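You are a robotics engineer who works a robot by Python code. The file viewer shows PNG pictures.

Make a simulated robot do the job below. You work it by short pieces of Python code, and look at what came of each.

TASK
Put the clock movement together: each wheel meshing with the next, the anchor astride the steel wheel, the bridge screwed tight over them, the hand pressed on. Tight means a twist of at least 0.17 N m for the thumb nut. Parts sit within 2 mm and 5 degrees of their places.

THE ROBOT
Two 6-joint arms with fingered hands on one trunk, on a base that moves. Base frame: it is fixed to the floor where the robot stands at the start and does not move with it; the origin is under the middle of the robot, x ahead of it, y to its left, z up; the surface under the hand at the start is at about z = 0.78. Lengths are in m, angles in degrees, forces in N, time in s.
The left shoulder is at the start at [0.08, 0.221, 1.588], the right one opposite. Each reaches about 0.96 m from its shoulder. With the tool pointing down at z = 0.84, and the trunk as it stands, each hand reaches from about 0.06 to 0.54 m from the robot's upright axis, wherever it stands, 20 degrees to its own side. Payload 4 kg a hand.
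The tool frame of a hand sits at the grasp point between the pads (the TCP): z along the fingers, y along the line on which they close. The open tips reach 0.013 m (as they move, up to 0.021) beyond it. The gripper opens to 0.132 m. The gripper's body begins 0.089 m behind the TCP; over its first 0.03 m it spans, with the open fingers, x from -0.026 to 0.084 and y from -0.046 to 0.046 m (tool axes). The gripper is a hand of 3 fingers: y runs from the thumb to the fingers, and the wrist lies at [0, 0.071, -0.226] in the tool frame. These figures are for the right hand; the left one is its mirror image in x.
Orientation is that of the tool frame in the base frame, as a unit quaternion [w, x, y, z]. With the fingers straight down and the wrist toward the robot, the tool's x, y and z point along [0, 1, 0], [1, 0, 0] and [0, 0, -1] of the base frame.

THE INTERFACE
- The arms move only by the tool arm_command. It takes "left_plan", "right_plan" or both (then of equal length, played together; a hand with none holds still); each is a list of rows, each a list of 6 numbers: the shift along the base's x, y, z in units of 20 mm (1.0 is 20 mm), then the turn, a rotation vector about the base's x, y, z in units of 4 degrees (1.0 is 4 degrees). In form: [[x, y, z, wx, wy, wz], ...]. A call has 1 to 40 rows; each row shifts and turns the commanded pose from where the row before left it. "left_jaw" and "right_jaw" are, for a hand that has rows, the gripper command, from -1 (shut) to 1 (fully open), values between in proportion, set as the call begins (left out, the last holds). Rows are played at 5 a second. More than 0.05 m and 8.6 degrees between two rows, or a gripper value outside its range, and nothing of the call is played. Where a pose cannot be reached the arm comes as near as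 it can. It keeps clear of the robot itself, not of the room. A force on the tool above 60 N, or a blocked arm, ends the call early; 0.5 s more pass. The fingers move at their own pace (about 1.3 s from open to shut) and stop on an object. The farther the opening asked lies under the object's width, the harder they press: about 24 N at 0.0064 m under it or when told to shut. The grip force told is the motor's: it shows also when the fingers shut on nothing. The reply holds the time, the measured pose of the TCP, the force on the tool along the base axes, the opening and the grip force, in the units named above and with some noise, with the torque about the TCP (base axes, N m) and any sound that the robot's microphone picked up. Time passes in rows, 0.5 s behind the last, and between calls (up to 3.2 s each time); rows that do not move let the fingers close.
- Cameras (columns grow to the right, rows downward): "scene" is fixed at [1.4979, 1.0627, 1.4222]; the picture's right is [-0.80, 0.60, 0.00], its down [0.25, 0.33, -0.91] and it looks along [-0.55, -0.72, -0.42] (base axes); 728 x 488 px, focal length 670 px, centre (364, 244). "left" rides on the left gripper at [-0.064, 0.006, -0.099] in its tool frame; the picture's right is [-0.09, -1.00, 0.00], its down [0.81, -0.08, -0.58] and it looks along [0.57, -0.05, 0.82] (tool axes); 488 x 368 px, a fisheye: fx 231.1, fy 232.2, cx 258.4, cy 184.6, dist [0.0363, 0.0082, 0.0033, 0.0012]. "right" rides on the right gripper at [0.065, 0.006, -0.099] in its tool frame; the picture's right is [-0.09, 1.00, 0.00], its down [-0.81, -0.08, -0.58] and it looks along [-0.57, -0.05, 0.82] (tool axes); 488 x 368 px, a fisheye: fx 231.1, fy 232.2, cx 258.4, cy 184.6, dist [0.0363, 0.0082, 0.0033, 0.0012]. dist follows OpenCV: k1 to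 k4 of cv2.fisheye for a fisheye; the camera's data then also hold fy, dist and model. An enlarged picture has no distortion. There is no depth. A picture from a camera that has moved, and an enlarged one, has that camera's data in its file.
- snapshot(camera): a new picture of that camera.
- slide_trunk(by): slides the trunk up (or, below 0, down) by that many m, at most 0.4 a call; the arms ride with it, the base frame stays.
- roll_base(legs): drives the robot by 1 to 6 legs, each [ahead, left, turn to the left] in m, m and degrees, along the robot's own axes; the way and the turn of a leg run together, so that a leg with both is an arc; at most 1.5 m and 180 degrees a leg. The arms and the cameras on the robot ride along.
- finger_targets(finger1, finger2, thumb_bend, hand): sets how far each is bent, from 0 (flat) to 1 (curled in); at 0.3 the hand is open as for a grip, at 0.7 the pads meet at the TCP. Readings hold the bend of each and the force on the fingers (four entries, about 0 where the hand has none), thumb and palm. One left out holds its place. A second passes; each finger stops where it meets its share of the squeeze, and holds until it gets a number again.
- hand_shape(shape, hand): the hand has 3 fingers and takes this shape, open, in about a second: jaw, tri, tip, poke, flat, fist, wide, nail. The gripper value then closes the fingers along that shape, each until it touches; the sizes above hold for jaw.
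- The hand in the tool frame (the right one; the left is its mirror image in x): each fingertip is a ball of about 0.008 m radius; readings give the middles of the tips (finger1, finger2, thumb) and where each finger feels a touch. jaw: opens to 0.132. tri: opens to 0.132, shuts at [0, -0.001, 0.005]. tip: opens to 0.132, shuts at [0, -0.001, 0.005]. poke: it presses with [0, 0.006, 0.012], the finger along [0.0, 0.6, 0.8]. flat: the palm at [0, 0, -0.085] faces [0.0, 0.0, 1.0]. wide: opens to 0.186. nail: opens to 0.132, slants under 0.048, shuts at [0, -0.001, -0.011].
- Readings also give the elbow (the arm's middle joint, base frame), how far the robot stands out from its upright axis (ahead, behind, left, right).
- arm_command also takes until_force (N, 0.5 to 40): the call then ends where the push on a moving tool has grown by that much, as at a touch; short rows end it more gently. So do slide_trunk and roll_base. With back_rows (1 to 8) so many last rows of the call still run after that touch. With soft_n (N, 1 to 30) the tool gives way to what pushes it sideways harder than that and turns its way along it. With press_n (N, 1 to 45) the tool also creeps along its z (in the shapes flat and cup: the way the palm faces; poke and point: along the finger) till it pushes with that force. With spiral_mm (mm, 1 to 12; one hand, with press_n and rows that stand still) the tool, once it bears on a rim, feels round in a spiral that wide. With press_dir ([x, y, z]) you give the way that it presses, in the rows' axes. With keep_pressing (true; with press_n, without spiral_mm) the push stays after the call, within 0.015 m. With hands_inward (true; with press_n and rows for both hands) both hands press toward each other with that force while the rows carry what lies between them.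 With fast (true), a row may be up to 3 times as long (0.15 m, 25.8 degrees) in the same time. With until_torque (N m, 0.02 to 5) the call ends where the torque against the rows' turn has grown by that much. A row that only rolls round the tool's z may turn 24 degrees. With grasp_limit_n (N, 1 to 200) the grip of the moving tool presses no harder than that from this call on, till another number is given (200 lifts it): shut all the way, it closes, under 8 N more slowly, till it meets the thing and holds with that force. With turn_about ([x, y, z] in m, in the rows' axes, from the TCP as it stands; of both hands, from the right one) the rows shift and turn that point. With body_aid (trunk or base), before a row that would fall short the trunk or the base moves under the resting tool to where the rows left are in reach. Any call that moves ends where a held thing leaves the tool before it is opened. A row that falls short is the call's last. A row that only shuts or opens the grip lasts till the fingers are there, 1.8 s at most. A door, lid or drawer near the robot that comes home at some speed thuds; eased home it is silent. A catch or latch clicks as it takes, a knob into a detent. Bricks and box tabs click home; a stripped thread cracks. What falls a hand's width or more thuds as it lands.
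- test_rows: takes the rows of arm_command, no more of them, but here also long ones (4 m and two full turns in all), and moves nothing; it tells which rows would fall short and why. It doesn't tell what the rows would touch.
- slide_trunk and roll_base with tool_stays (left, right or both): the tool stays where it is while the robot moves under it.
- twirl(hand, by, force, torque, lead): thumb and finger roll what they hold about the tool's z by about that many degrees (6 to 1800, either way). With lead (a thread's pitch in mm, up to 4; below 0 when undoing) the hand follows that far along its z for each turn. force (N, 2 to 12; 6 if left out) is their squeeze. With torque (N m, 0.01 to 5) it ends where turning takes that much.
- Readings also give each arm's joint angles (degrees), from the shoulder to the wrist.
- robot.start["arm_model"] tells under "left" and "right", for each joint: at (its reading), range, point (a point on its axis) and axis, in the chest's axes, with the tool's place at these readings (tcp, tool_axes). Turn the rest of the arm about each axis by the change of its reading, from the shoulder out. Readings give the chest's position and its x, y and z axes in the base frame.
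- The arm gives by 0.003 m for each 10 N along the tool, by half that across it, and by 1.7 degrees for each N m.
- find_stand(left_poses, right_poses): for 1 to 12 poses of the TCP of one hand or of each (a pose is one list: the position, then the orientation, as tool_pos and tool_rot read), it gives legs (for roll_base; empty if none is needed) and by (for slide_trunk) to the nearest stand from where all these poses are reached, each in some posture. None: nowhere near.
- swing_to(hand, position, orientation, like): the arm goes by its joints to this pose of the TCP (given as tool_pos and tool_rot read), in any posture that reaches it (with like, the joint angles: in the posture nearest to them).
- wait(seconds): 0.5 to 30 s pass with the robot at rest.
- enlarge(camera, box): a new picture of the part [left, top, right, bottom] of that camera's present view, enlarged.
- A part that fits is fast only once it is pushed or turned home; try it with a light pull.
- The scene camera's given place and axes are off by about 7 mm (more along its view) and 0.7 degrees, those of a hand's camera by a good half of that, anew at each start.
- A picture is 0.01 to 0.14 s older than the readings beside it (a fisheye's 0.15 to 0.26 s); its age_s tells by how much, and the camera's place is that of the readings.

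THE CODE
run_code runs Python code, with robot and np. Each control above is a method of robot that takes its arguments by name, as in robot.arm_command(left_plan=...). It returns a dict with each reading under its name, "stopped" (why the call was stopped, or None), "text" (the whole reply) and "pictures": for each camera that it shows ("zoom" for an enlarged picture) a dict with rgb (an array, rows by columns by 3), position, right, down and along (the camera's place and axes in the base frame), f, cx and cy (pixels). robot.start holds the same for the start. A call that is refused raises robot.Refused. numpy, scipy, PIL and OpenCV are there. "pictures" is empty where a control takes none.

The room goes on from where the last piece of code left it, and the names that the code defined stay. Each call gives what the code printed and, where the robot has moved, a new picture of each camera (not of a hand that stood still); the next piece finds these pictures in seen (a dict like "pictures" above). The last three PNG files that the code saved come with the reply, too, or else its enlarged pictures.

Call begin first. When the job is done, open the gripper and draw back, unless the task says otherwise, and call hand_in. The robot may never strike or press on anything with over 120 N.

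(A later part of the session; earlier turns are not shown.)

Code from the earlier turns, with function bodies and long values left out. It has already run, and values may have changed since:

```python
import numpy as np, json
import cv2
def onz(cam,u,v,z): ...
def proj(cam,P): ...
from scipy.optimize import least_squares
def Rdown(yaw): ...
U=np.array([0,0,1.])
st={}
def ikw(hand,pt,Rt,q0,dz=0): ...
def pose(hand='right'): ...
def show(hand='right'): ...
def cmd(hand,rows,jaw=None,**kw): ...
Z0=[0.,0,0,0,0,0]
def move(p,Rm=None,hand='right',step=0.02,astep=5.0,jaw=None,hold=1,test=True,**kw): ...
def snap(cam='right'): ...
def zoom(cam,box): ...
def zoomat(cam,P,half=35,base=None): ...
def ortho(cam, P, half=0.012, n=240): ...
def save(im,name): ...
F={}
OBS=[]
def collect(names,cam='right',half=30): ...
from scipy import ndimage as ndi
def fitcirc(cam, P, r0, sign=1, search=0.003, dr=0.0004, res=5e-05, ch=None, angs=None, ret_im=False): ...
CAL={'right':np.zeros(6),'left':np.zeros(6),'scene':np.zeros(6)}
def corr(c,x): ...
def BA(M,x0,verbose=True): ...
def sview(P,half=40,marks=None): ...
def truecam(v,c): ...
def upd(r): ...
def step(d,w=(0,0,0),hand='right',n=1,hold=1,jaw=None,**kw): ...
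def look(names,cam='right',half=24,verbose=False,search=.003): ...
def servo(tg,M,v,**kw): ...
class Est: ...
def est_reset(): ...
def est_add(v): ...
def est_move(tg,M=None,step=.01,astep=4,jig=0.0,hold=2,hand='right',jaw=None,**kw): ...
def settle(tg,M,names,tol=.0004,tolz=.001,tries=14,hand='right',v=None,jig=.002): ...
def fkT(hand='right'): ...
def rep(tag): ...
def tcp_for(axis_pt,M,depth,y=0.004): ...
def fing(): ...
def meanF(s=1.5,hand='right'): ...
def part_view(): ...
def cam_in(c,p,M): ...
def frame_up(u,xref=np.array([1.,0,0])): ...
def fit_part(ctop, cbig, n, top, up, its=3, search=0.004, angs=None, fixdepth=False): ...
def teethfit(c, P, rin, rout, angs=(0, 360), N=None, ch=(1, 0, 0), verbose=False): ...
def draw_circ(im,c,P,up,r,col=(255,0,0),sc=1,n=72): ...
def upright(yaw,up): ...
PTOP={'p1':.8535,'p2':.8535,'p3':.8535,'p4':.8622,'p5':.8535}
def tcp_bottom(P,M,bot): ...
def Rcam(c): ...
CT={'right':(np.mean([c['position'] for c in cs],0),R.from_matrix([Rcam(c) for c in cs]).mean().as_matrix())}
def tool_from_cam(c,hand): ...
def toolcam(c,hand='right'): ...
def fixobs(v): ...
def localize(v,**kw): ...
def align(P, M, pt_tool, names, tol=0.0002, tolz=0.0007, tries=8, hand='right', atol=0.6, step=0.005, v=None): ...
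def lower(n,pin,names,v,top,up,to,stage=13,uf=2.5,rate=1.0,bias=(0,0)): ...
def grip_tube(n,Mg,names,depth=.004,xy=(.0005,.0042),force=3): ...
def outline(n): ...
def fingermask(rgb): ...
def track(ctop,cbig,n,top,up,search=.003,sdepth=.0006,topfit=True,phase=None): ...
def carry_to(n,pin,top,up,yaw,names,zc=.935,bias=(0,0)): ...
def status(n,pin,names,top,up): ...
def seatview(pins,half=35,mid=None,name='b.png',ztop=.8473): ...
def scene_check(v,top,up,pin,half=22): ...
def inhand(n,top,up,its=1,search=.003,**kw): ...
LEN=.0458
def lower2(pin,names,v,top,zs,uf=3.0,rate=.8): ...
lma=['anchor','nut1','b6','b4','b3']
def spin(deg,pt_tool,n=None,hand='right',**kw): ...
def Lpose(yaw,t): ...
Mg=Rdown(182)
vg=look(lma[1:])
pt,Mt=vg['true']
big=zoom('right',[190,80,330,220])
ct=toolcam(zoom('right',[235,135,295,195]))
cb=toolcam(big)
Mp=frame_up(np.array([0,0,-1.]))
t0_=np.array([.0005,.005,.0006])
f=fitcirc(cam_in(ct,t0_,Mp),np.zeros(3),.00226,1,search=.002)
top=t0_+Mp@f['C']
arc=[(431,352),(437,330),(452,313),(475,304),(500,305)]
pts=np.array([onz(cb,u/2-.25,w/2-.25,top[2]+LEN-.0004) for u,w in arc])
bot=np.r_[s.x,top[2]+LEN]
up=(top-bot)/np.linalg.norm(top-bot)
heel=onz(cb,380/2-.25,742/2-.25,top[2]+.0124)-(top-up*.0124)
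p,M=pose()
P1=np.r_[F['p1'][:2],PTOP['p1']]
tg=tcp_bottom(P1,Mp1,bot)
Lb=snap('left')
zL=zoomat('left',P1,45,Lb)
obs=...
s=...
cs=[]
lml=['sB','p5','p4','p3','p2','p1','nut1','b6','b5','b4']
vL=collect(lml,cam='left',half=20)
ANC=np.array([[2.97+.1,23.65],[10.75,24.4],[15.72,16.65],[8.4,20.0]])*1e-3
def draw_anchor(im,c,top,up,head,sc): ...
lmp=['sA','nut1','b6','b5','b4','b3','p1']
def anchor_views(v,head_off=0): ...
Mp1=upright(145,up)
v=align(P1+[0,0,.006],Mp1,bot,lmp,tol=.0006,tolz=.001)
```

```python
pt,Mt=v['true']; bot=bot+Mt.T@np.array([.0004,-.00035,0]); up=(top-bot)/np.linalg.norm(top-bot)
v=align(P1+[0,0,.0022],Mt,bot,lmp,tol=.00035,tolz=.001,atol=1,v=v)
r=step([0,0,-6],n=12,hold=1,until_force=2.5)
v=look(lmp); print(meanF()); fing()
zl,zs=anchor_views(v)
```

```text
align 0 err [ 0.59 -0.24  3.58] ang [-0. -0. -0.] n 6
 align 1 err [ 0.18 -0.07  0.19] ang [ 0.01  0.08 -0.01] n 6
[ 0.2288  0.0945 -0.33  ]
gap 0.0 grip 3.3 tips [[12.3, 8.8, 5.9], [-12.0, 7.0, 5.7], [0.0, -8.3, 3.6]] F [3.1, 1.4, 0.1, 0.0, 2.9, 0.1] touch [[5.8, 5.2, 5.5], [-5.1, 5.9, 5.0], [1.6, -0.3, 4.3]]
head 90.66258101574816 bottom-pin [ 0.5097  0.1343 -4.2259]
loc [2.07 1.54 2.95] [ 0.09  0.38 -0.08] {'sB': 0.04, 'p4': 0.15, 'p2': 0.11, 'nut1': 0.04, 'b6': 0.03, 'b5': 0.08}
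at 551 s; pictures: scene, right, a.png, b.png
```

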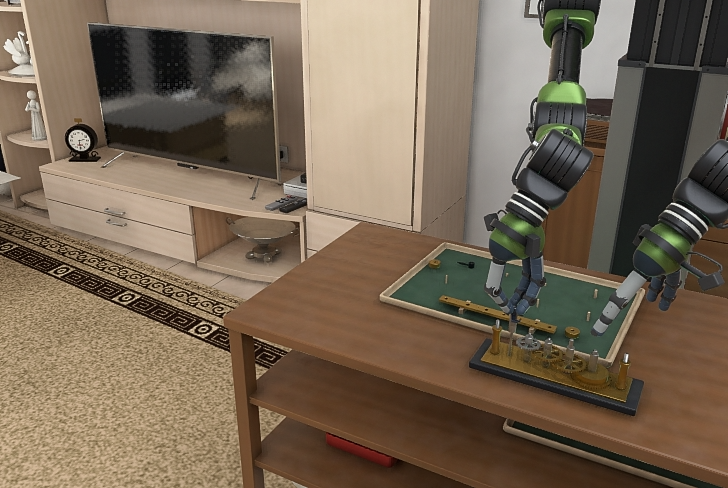

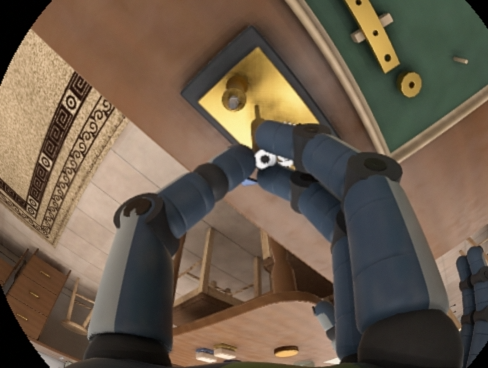

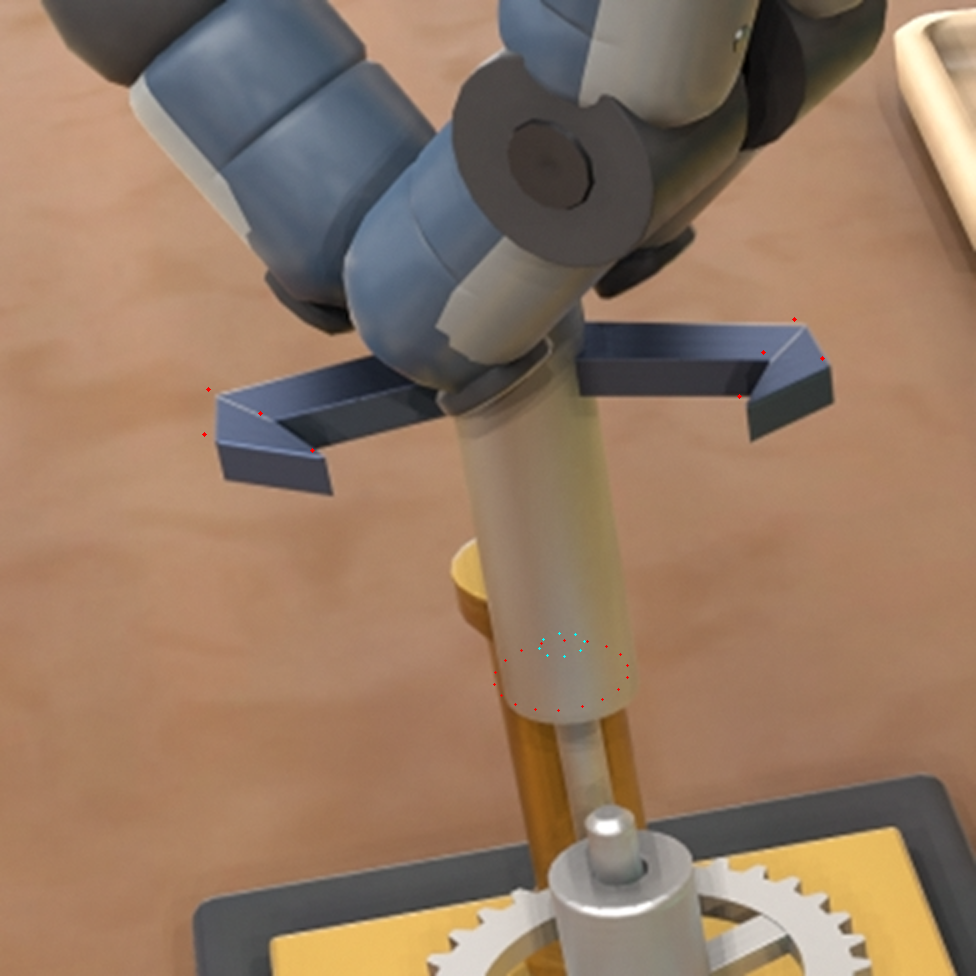

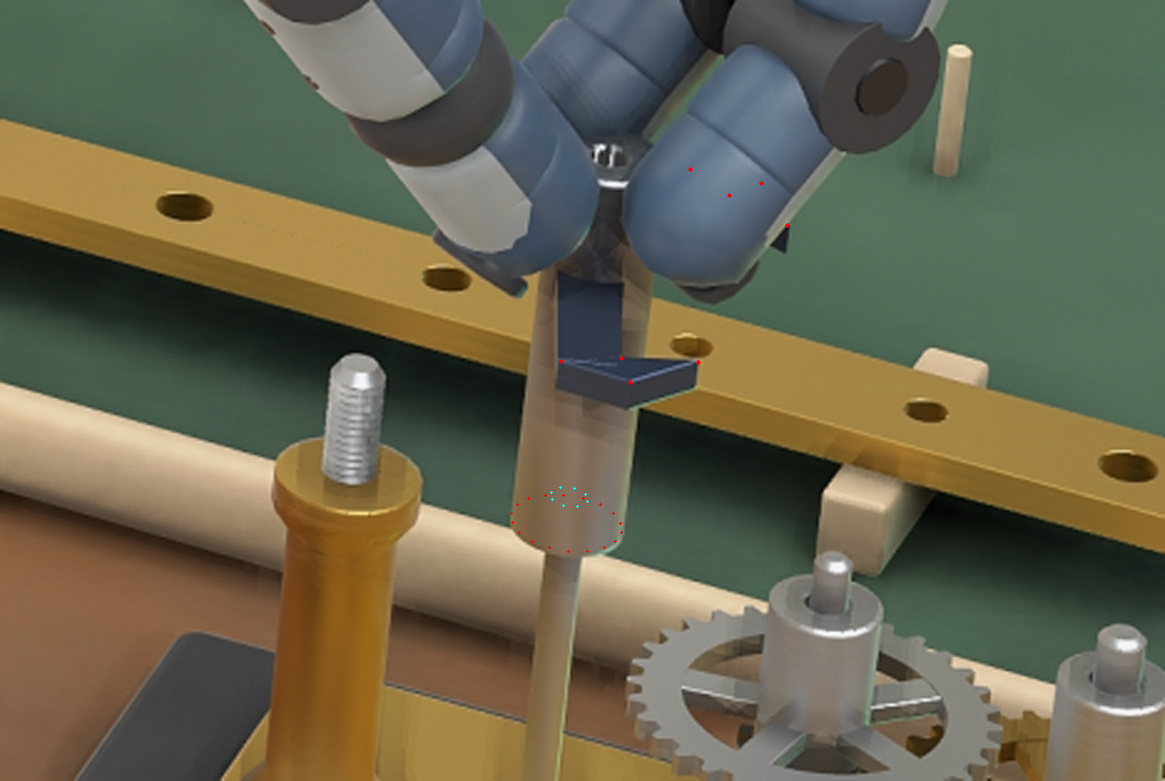

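```python
_tc=truecam
def truecam(v,c):
    c=dict(c)
    for k in('position','right','down','along'): c[k]=v['base'][k]
    return _tc(v,c)
def collect(names,cam='right',half=30):
    base=snap(cam); out={}; bc=corr(base,CAL[cam])
    for n in names:
        z=zoomat(cam,F[n],half,bc)
        if z is not None:
            for k in('position','right','down','along'): z[k]=base[k]
            out[n]=z
    v=dict(base=base,z=out,pose=pose(cam) if cam!='scene' else None,cam=cam); OBS.append(v)
    if len(OBS)>60: OBS[-45]={'cam':None}
    return v
lmp=['sA','nut1','b6','b5','b4','b3']
v=lower2('p1',lmp,v,top,[.885,.875,.866,.858,.8525])
zl,zs=anchor_views(v)
```

```text
top-pin [-0.39  0.17] top z 0.8842 F [-0.07 -0.23 -0.79] [3.1, 1.5, 0.1, 0.1, 3.0, 0.0]
top-pin [-0.37  0.29] top z 0.8748 F [ 0.22 -0.05 -0.08] [3.2, 2.0, 0.1, 0.0, 3.4, 0.0]
top-pin [-0.42 -0.49] top z 0.8671 F [ 0.01  0.09 -0.37] [3.4, 2.1, 0.0, 0.1, 3.2, 0.1]
top-pin [-0.49 -0.05] top z 0.8573 F [ 2.27 -0.59  0.67] [2.7, 2.5, 0.0, 0.0, 4.7, 0.0]
top-pin [-0.54 -0.25] top z 0.8516 F [-0.01  0.2  -0.32] [3.6, 2.5, 0.0, 0.0, 3.3, 0.0]
head 90.66275518494108 bottom-pin [ -0.0291  -0.5696 -47.6597]
loc [1.85 1.72 3.08] [-0.    0.26 -0.12] {'sB': 0.03, 'p4': 0.02, 'nut1': 0.04, 'b6': 0.04, 'b5': 0.01}
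at 569 s; pictures: scene, right, a.png, b.png
```

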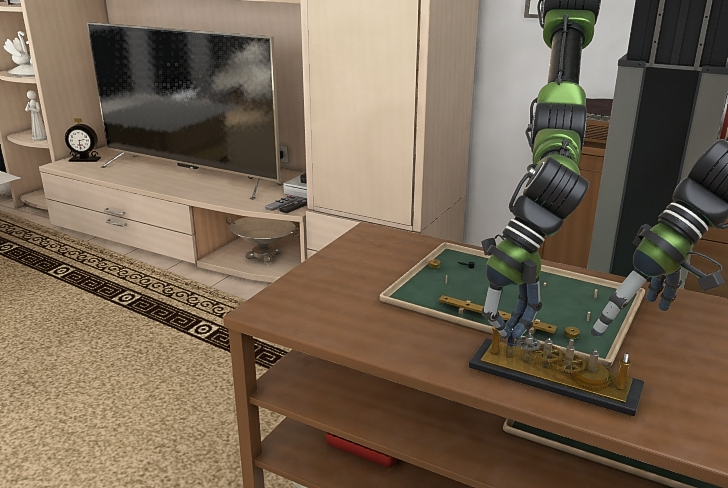

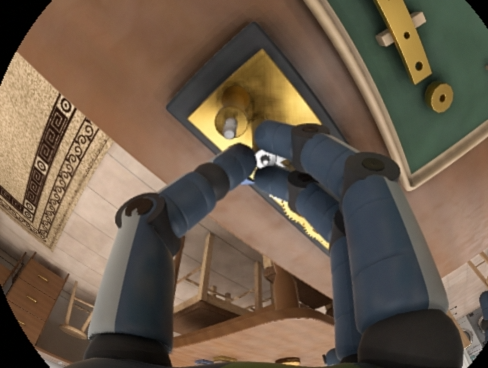

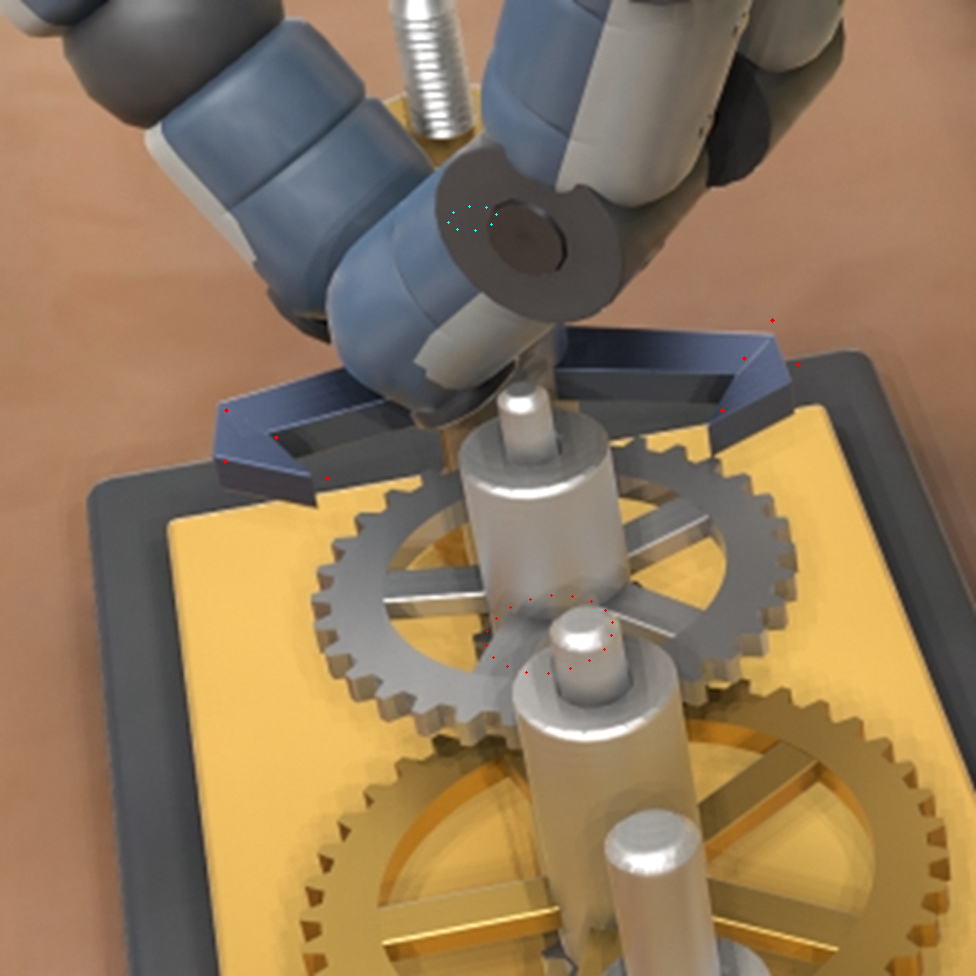

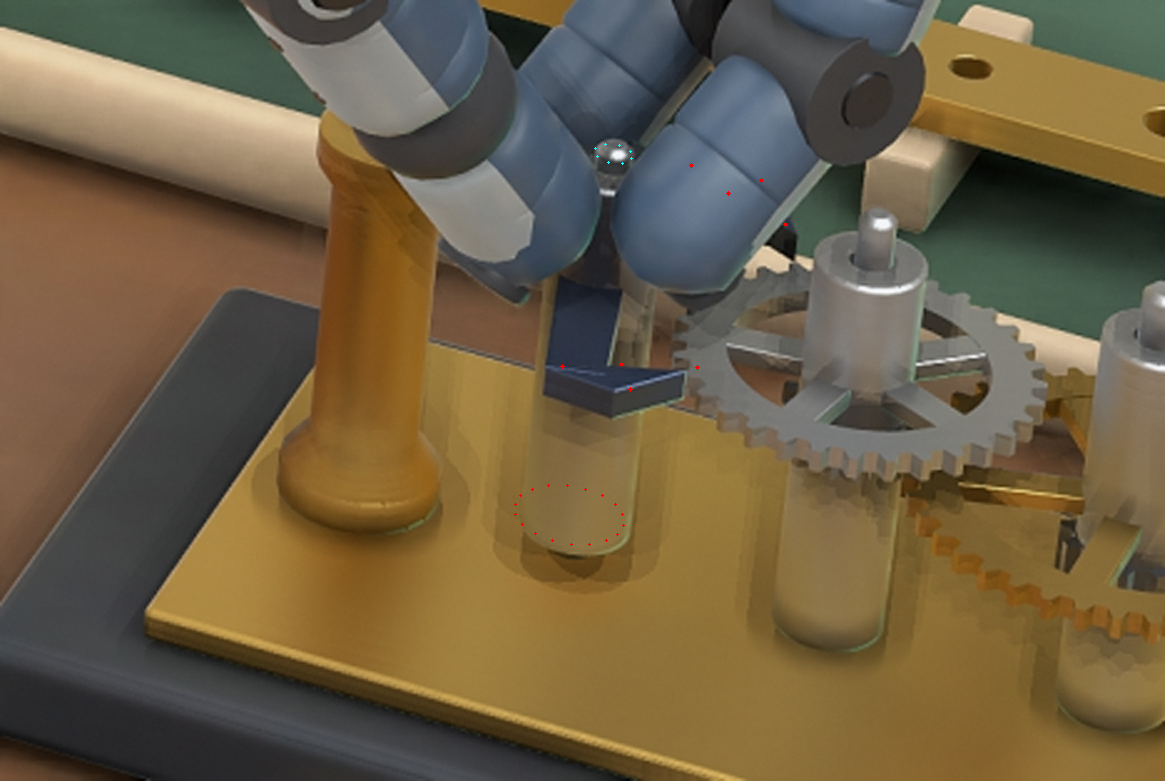

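```python
spin(4,top,n=3)
v=look(lmp); print(meanF())
def anchor_head(zs,u,w,which,ztop,sc=1.6):
    P=onz(zs,(u+.5)/sc-.5,(w+.5)/sc-.5,ztop-.0124)-F['p1']; x,y=ANC[which]; return np.degrees(np.arctan2(P[1],P[0]))+np.degrees(np.arctan2(y,x))
zl,zs=anchor_views(v,-4)
```

```text
[ 2.3636 -0.7662 -0.81  ]
head 89.93302551201802 bottom-pin [ -0.004   -0.1371 -48.1093]
loc [1.96 1.74 3.16] [-0.    0.25 -0.12] {'sB': 0.02, 'p4': 0.01, 'nut1': 0.03, 'b6': 0.03, 'b5': 0.01}
at 572 s; pictures: scene, right, a.png, b.png
```

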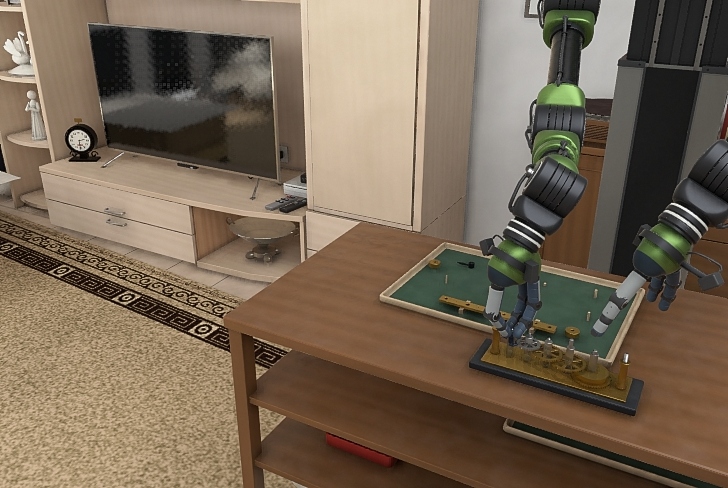

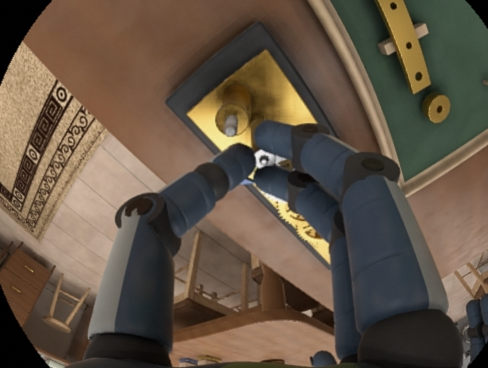

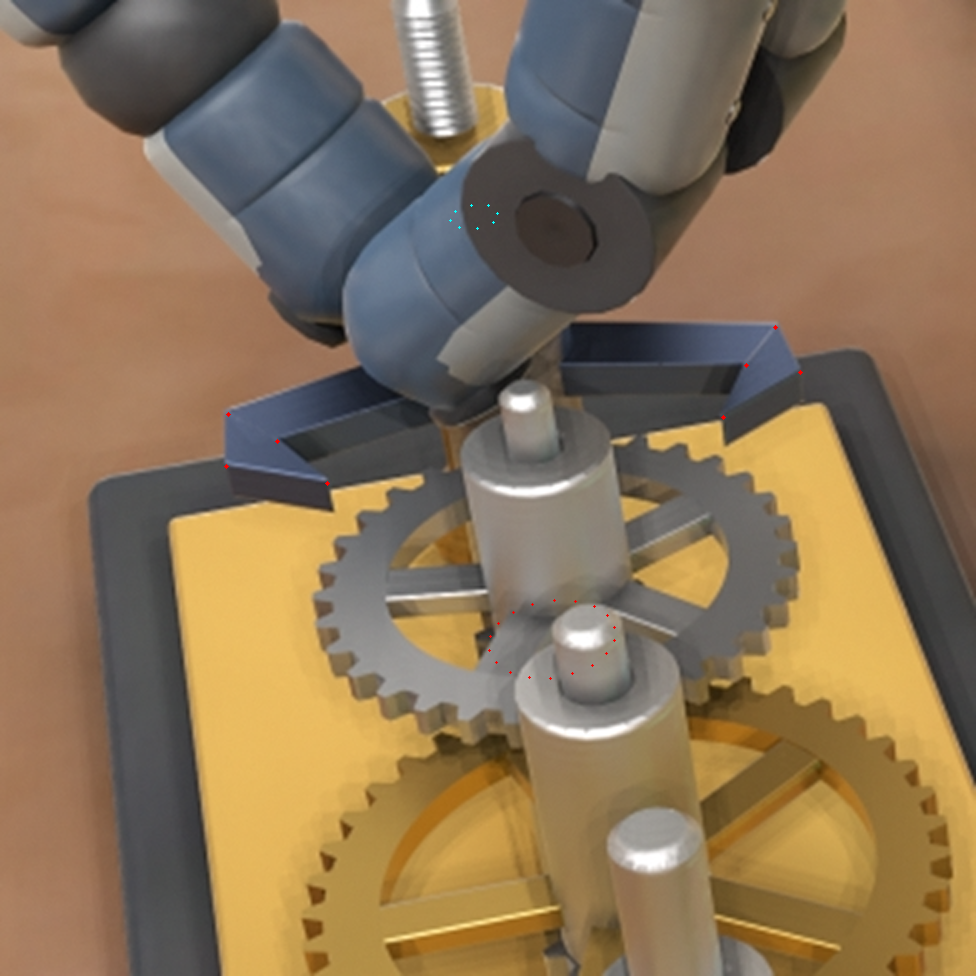

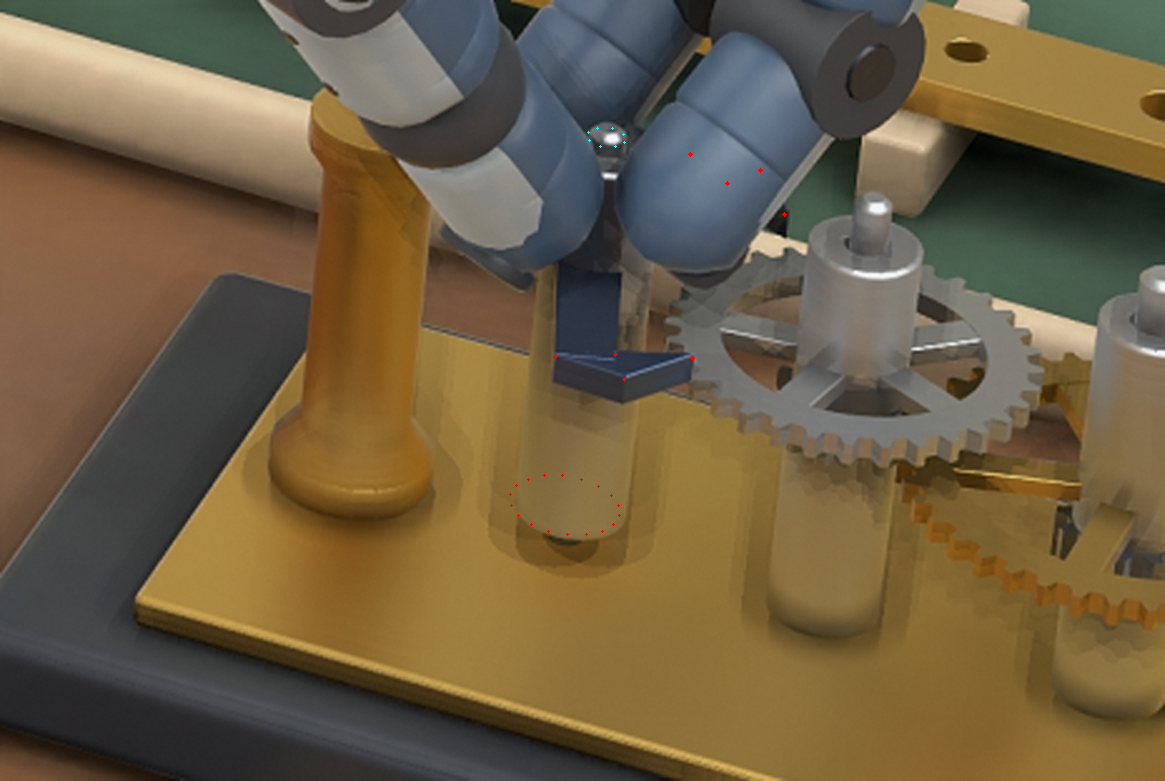

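```python
pt,Mt=v['true']; dz=(.8472-(pt+Mt@top)[2])*1e3
step([.5,-.1,dz],n=8,hold=1,until_force=3.5)
v=look(lmp); pt,Mt=v['true']; print(pt+Mt@top,meanF()); fing()
r=cmd('right',[Z0]*6,jaw=-0.85); fing(); print(meanF())
zl,zs=anchor_views(v,-4)
```

```text
[0.8661 0.114  0.8479] [-0.0041 -0.0091 -0.53  ]
gap 0.0 grip 3.4 tips [[11.7, 8.2, 5.7], [-12.5, 6.6, 5.0], [-0.4, -7.8, 5.0]] F [3.7, 2.7, 0.0, 0.1, 3.1, 0.1] touch [[6.7, 5.9, 6.2], [-5.3, 4.8, 4.2], [1.2, -1.0, 4.4]]
gap 0.0096 grip 0.2 tips [[11.6, 13.1, 4.8], [-11.7, 13.9, 4.1], [-0.2, -14.4, 3.8]] F [0.0, 0.0, 0.0, 0.1, 0.0, 0.1] touch [[6.7, 5.9, 6.2], [-5.3, 4.8, 4.2], [1.2, -1.0, 4.4]]
[-0.0575  0.0916 -0.04  ]
head 90.33591311331215 bottom-pin [  0.0732  -0.5546 -51.438 ]
loc [1.95 1.72 3.07] [-0.01  0.25 -0.13] {'sB': 0.02, 'p4': 0.02, 'nut1': 0.03, 'b6': 0.03, 'b5': 0.0}
at 579 s; pictures: scene, right, a.png, b.png
```

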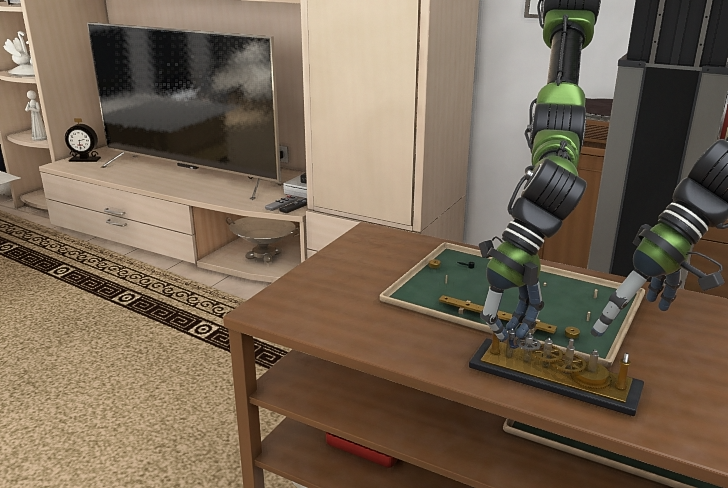

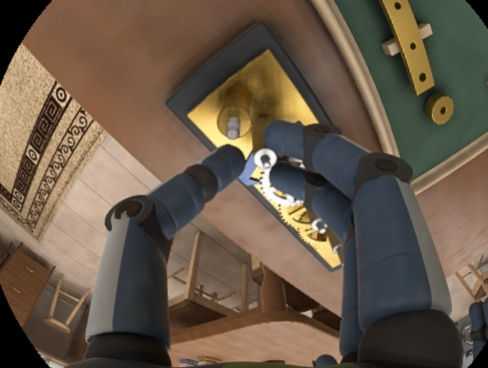

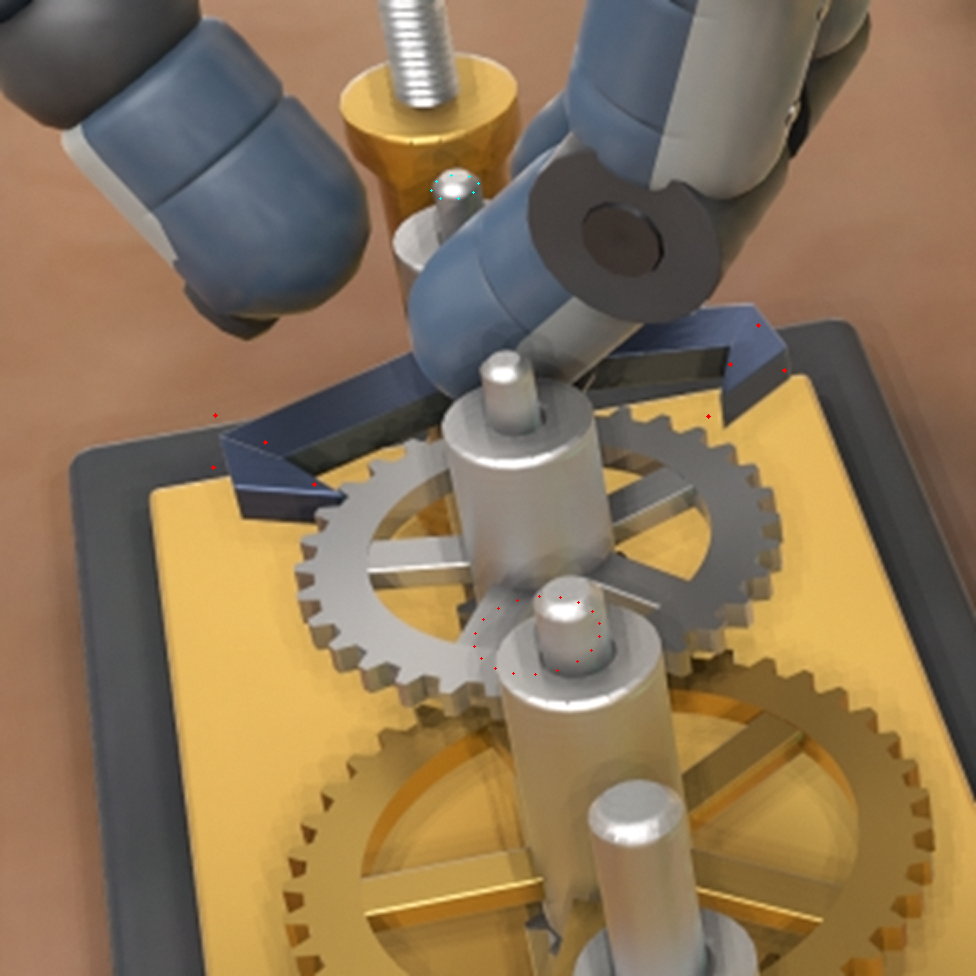

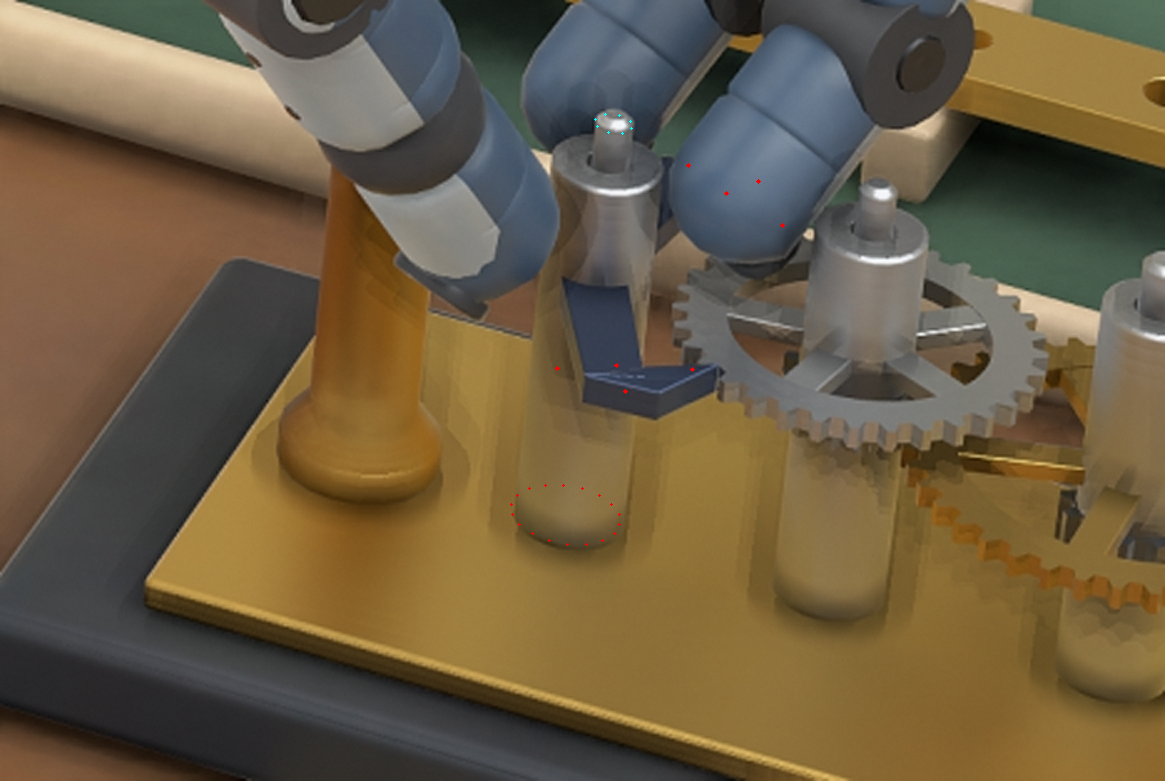

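```python
step([0,0,12],n=8,hold=1,until_force=3); fing(); step([0,0,30],n=6,hold=1)
move([.865,.15,.905],Rdown(172),jaw=-0.2,grasp_limit_n=200,hold=2)
lmq=['sA','p1','p2','p3','nut1','b6','b5','b4']
def anchor_top(name='a.png'):
    v=look(lmq,verbose=True); z=truecam(v,zoomat('right',F['p1']+[0,.008,-.02],55,corr(v['base'],CAL['right'])))
    P=np.r_[F['p1'][:2]+[0,.012],.8473-.0124]; im=ortho(z,P,.04,801)
    # score model outline for headings
    g=ndi.gaussian_filter(im.astype(np.float32),(1,1,0)); gy,gx=np.gradient(g,axis=(0,1))
    poly=[np.array([-.0012,.0095])]+list(ANC)+[np.array([.0052,.0095])]
    def pts(h,dx,dy):
        c,s=np.cos(np.radians(h)),np.sin(np.radians(h)); Q=[];Nn=[]
        for sg in(1,-1):
            for i in range(len(poly)-1):
                a,b=poly[i]*[1,sg],poly[i+1]*[1,sg]; d=(b-a)/np.linalg.norm(b-a)
                for f in np.linspace(.1,.9,12): Q.append(a+(b-a)*f); Nn.append([-d[1],d[0]])
        Rz=np.array([[c,-s],[s,c]]); Q=np.array(Q)@Rz.T+F['p1'][:2]+[dx,dy]; Nn=np.array(Nn)@Rz.T
        return (P[1]+.04-Q[:,1])/1e-4,(P[0]+.04-Q[:,0])/1e-4,-Nn[:,1],-Nn[:,0]
    def sc(h,dx,dy):
        u,w,nx,ny=pts(h,dx,dy); ui,wi=np.round(u).astype(int),np.round(w).astype(int)
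        return np.sqrt(np.linalg.norm(gx[wi,ui]*nx[:,None]+gy[wi,ui]*ny[:,None],axis=1)).mean()
    b=max((sc(h,dx,dy),h,dx,dy) for h in np.arange(78,104,.25) for dx in np.arange(-4,5)*1e-4 for dy in np.arange(-4,5)*1e-4)
    print('anchor heading',b)
    for u,w in zip(*pts(*b[1:])[:2]): cv2.circle(im,(int(round(u)),int(round(w))),1,(255,0,0),-1)
    save(im,name); return v,b
v,b=anchor_top(); seatview(['p1','p2','p3'])
```

```text
gap 0.0096 grip 0.0 tips [[11.6, 13.1, 4.8], [-11.7, 13.9, 4.1], [-0.2, -14.4, 3.8]] F [0.0, 0.1, 0.0, 0.0, 0.0, 0.0] touch [[6.7, 5.9, 6.2], [-5.3, 4.8, 4.2], [1.2, -1.0, 4.4]]
loc [-1.14 -1.18 -0.12] [ 0.01  0.09 -0.34] {'sA': 0.02, 'nut1': 0.02, 'b6': 0.08, 'b5': 0.03, 'b4': 0.09}
anchor heading (np.float64(4.587278107626421), np.float64(97.75), np.float64(0.0004), np.float64(-0.0002))
at 584 s; pictures: scene, right, a.png, b.png
```

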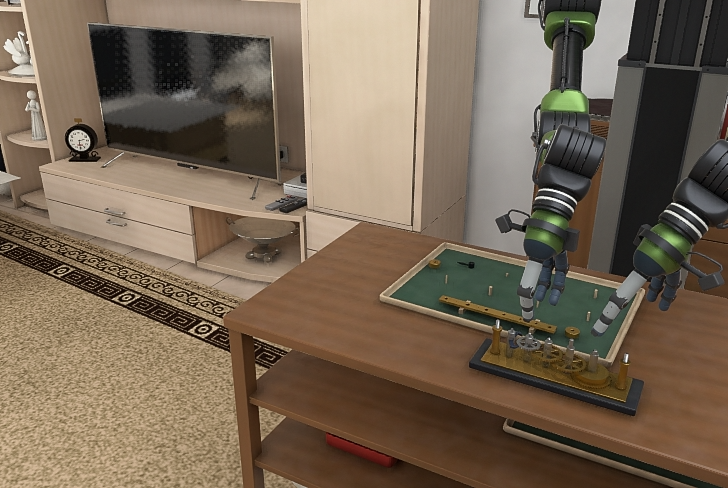

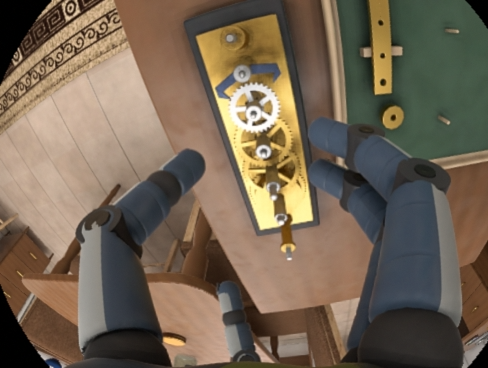

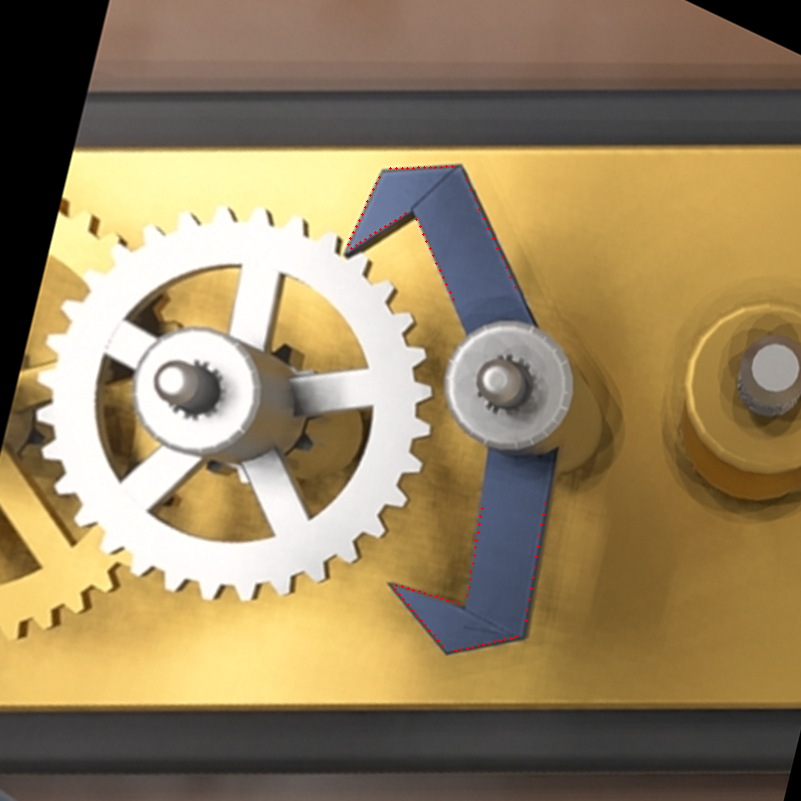

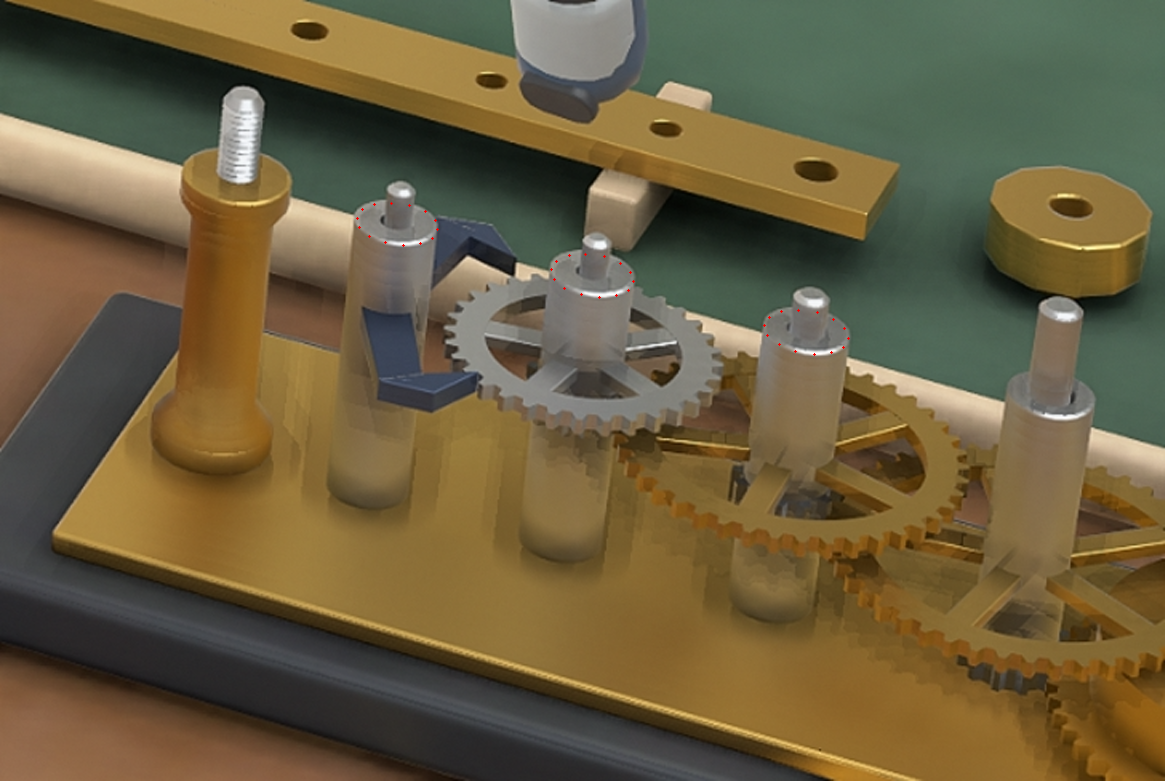

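```python
Mn=Rdown(176)
cmd('right',[Z0]*4,jaw=-0.25)
tips=np.array(st['right_fingertips']); print(tips); f2=np.array([-.012,tips[:2,1].mean(),.0052])
B=np.array([F['p1'][0]-.0225,F['p1'][1]-.0125,.8334])
lmq=['sA','nut1','b6','b5','b4','b3']
v=align(B+[0,0,.04],Mn,f2,lmq,tol=.001,tolz=.002,tries=3,step=.01)
v=align(B,Mn,f2,lmq,tol=.0006,tolz=.001,tries=4,v=v,step=.004); print(meanF(1))
def anchor_scene():
    z=sview(np.r_[F['p1'][:2]+[.015,0],.835],16); g=ndi.gaussian_filter(z['rgb'].astype(np.float32),(1,1,0)); gy,gx=np.gradient(g,axis=(0,1))
    def pts(h):
        c,s=np.cos(np.radians(h)),np.sin(np.radians(h)); Rz=np.array([[c,-s],[s,c]]); P=[np.r_[Rz@(p*[1,-1])+F['p1'][:2],.8473-.0124] for p in [np.array([-.0012,.0095])]+list(ANC)+[np.array([.0052,.0095])]]
        dn=np.array([0,0,-.003]); segs=[(P[i],P[i+1]) for i in range(5)]+[(P[1],P[1]+dn),(P[2],P[2]+dn),(P[1]+dn,P[2]+dn),(P[2]+dn,P[3]+dn)]
        out=[]
        for a,b in segs:
            ua,ub=proj(z,a),proj(z,b); d=(ub-ua)/np.linalg.norm(ub-ua)
            for f in np.linspace(.15,.85,10): out.append(np.r_[ua+(ub-ua)*f,-d[1],d[0]])
        return np.array(out)
    def sc(h,dy):
        o=pts(h); ui,wi=np.round(o[:,0]).astype(int),np.round(o[:,1]+dy).astype(int)
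        return np.sqrt(np.linalg.norm(gx[wi,ui]*o[:,2:3]+gy[wi,ui]*o[:,3:4],axis=1)).mean()
    b=max((sc(h,dy),h,dy) for h in np.arange(80,102,.25) for dy in range(-6,7)); return b
print('scene heading',anchor_scene())
for k in range(7):
    step([0,3.0 if k==0 else 1.0,0],n=3,hold=1)
    b=anchor_scene(); print(b,st['right_finger forces'])
    if b[1]<91.6: break
save(sview(np.r_[F['p1'][:2],.84],30)['rgb'],'b.png')
```

```text
[[ 0.012   0.0326  0.0051]
 [-0.0122  0.0322  0.0046]
 [ 0.     -0.0342  0.0041]]
 align 0 err [-8.51 64.82 25.83] ang [-0.02 -0.18 -3.67] n 5
 align 1 err [-0.87  0.17  0.62] ang [-0.05  0.11 -0.19] n 6
 align 0 err [-0.87  0.17 40.62] ang [-0.05  0.11 -0.19] n 6
 align 1 err [ 0.45  0.52 -0.2 ] ang [-0.08  0.07 -0.26] n 6
 align 2 err [-0.29  0.31 -1.62] ang [-0.09  0.13 -0.22] n 6
 align 3 err [-0.23 -0.05 -0.35] ang [-0.07  0.06 -0.26] n 6
[ 0.0672 -0.4359 -0.17  ]
scene heading (np.float64(3.3913333281717013), np.float64(97.0), -3)
(np.float64(3.405778908545813), np.float64(97.0), -3) [0.0, 0.0, 0.0, 0.0, 0.0, 0.0]
(np.float64(3.3949725388827683), np.float64(97.0), -3) [0.0, 0.0, 0.0, 0.1, 0.0, 0.0]
(np.float64(3.3940323361623297), np.float64(97.0), -3) [0.1, 0.0, 0.0, 0.0, 0.0, 0.1]
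(np.float64(3.2713707456898855), np.float64(96.0), -1) [0.0, 0.2, 0.1, 0.0, 0.0, 0.0]
(np.float64(3.2691781459625338), np.float64(95.0), -2) [0.0, 0.0, 0.0, 0.0, 0.0, 0.0]
(np.float64(3.3314637008008297), np.float64(92.75), -2) [0.0, 0.1, 0.1, 0.1, 0.0, 0.0]
(np.float64(3.3023622340567655), np.float64(89.75), -2) [0.0, 0.1, 0.0, 0.0, 0.0, 0.0]
at 599 s; pictures: scene, right, b.png
```

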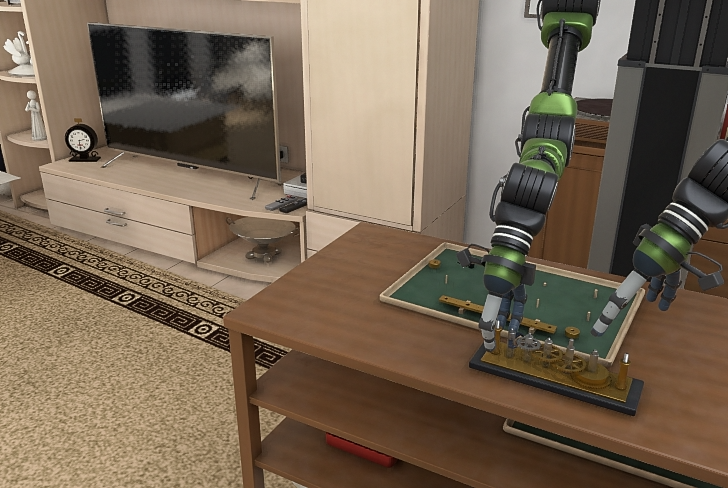

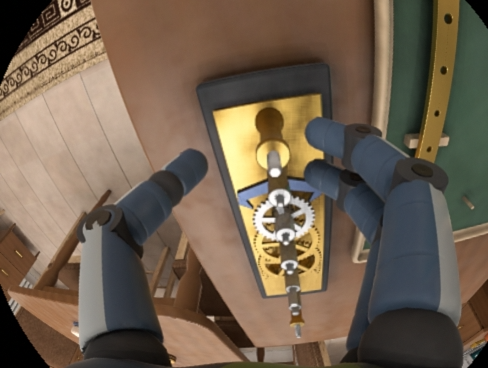

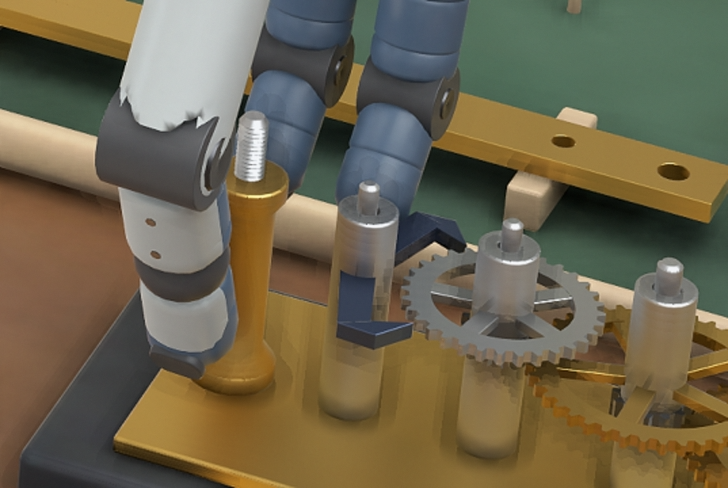

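```python
step([-1,-4,0],n=2,hold=1); step([0,0,70],n=10,hold=1)
move([.865,.15,.905],Rdown(172),hold=2)
lmq=['sA','p1','p2','p3','nut1','b6','b5','b4']
v,b=anchor_top()
move([.66,.60,.97],Rdown(170),hand='left')
hb=np.degrees(np.arctan2(*(F['b6']-F['b0'])[[1,0]])); hp_=np.degrees(np.arctan2(*(F['sB']-F['sA'])[[1,0]])); print('bridge heading',hb,'row heading',hp_)
Cb=(F['b0']+F['b6'])/2; print(Cb, (F['sA']+F['sB'])/2, st['chest position'])
for dz in (0,.04,.08,.11,.14):
    for z in (.805,.83,.88):
        q,e=ikw('right',[Cb[0],Cb[1],z],Rdown(hb-90),[-5,50,0,30,0,-110,0],dz); print(dz,z,q.round(),round(e,3))
```

```text
loc [-0.4  -0.07 -0.05] [0.   0.08 0.02] {'sA': 0.01, 'nut1': 0.03, 'b6': 0.07, 'b4': 0.04}
anchor heading (np.float64(4.70573253102863), np.float64(88.5), np.float64(0.0001), np.float64(0.0004))
bridge heading 87.94665092106197 row heading 90.23161455598712
[0.7442 0.0493 0.8037] [0.8662 0.1895 0.8621] [0.0121, 0.2388, 1.3074]
0 0.805 [  -6.   66.    0.    2.    5. -115.    9.] 0.157
0 0.83 [  -6.   67.    0.    2.    6. -115.   11.] 0.26
0 0.88 [  -7.   70.    0.    2.    7. -115.   19.] 0.542
0.04 0.805 [  -6.   63.    0.    2.    5. -109.    8.] 0.091
0.04 0.83 [  -6.   65.    0.    2.    5. -113.    9.] 0.133
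0.04 0.88 [  -6.   68.    0.    2.    6. -115.   12.] 0.314
0.08 0.805 [  -6.   47.    0.   28.    5. -115.    9.] 0.0
0.08 0.83 [  -6.   54.    0.   18.    5. -115.    9.] 0.071
0.08 0.88 [  -6.   65.    0.    2.    5. -115.    9.] 0.149
0.11 0.805 [  -6.   53.    0.   12.    5. -102.    8.] 0.033
0.11 0.83 [  -6.   49.    0.   25.    5. -113.    9.] 0.0
0.11 0.88 [  -6.   63.    0.    2.    5. -110.    8.] 0.099
0.14 0.805 [ -6.  50.   0.  12.   5. -97.   7.] 0.1
0.14 0.83 [  -6.   52.    0.   12.    5. -101.    8.] 0.044
0.14 0.88 [  -6.   51.    0.   22.    5. -115.    9.] 0.046
at 609 s; pictures: scene, right, left, a.png
```

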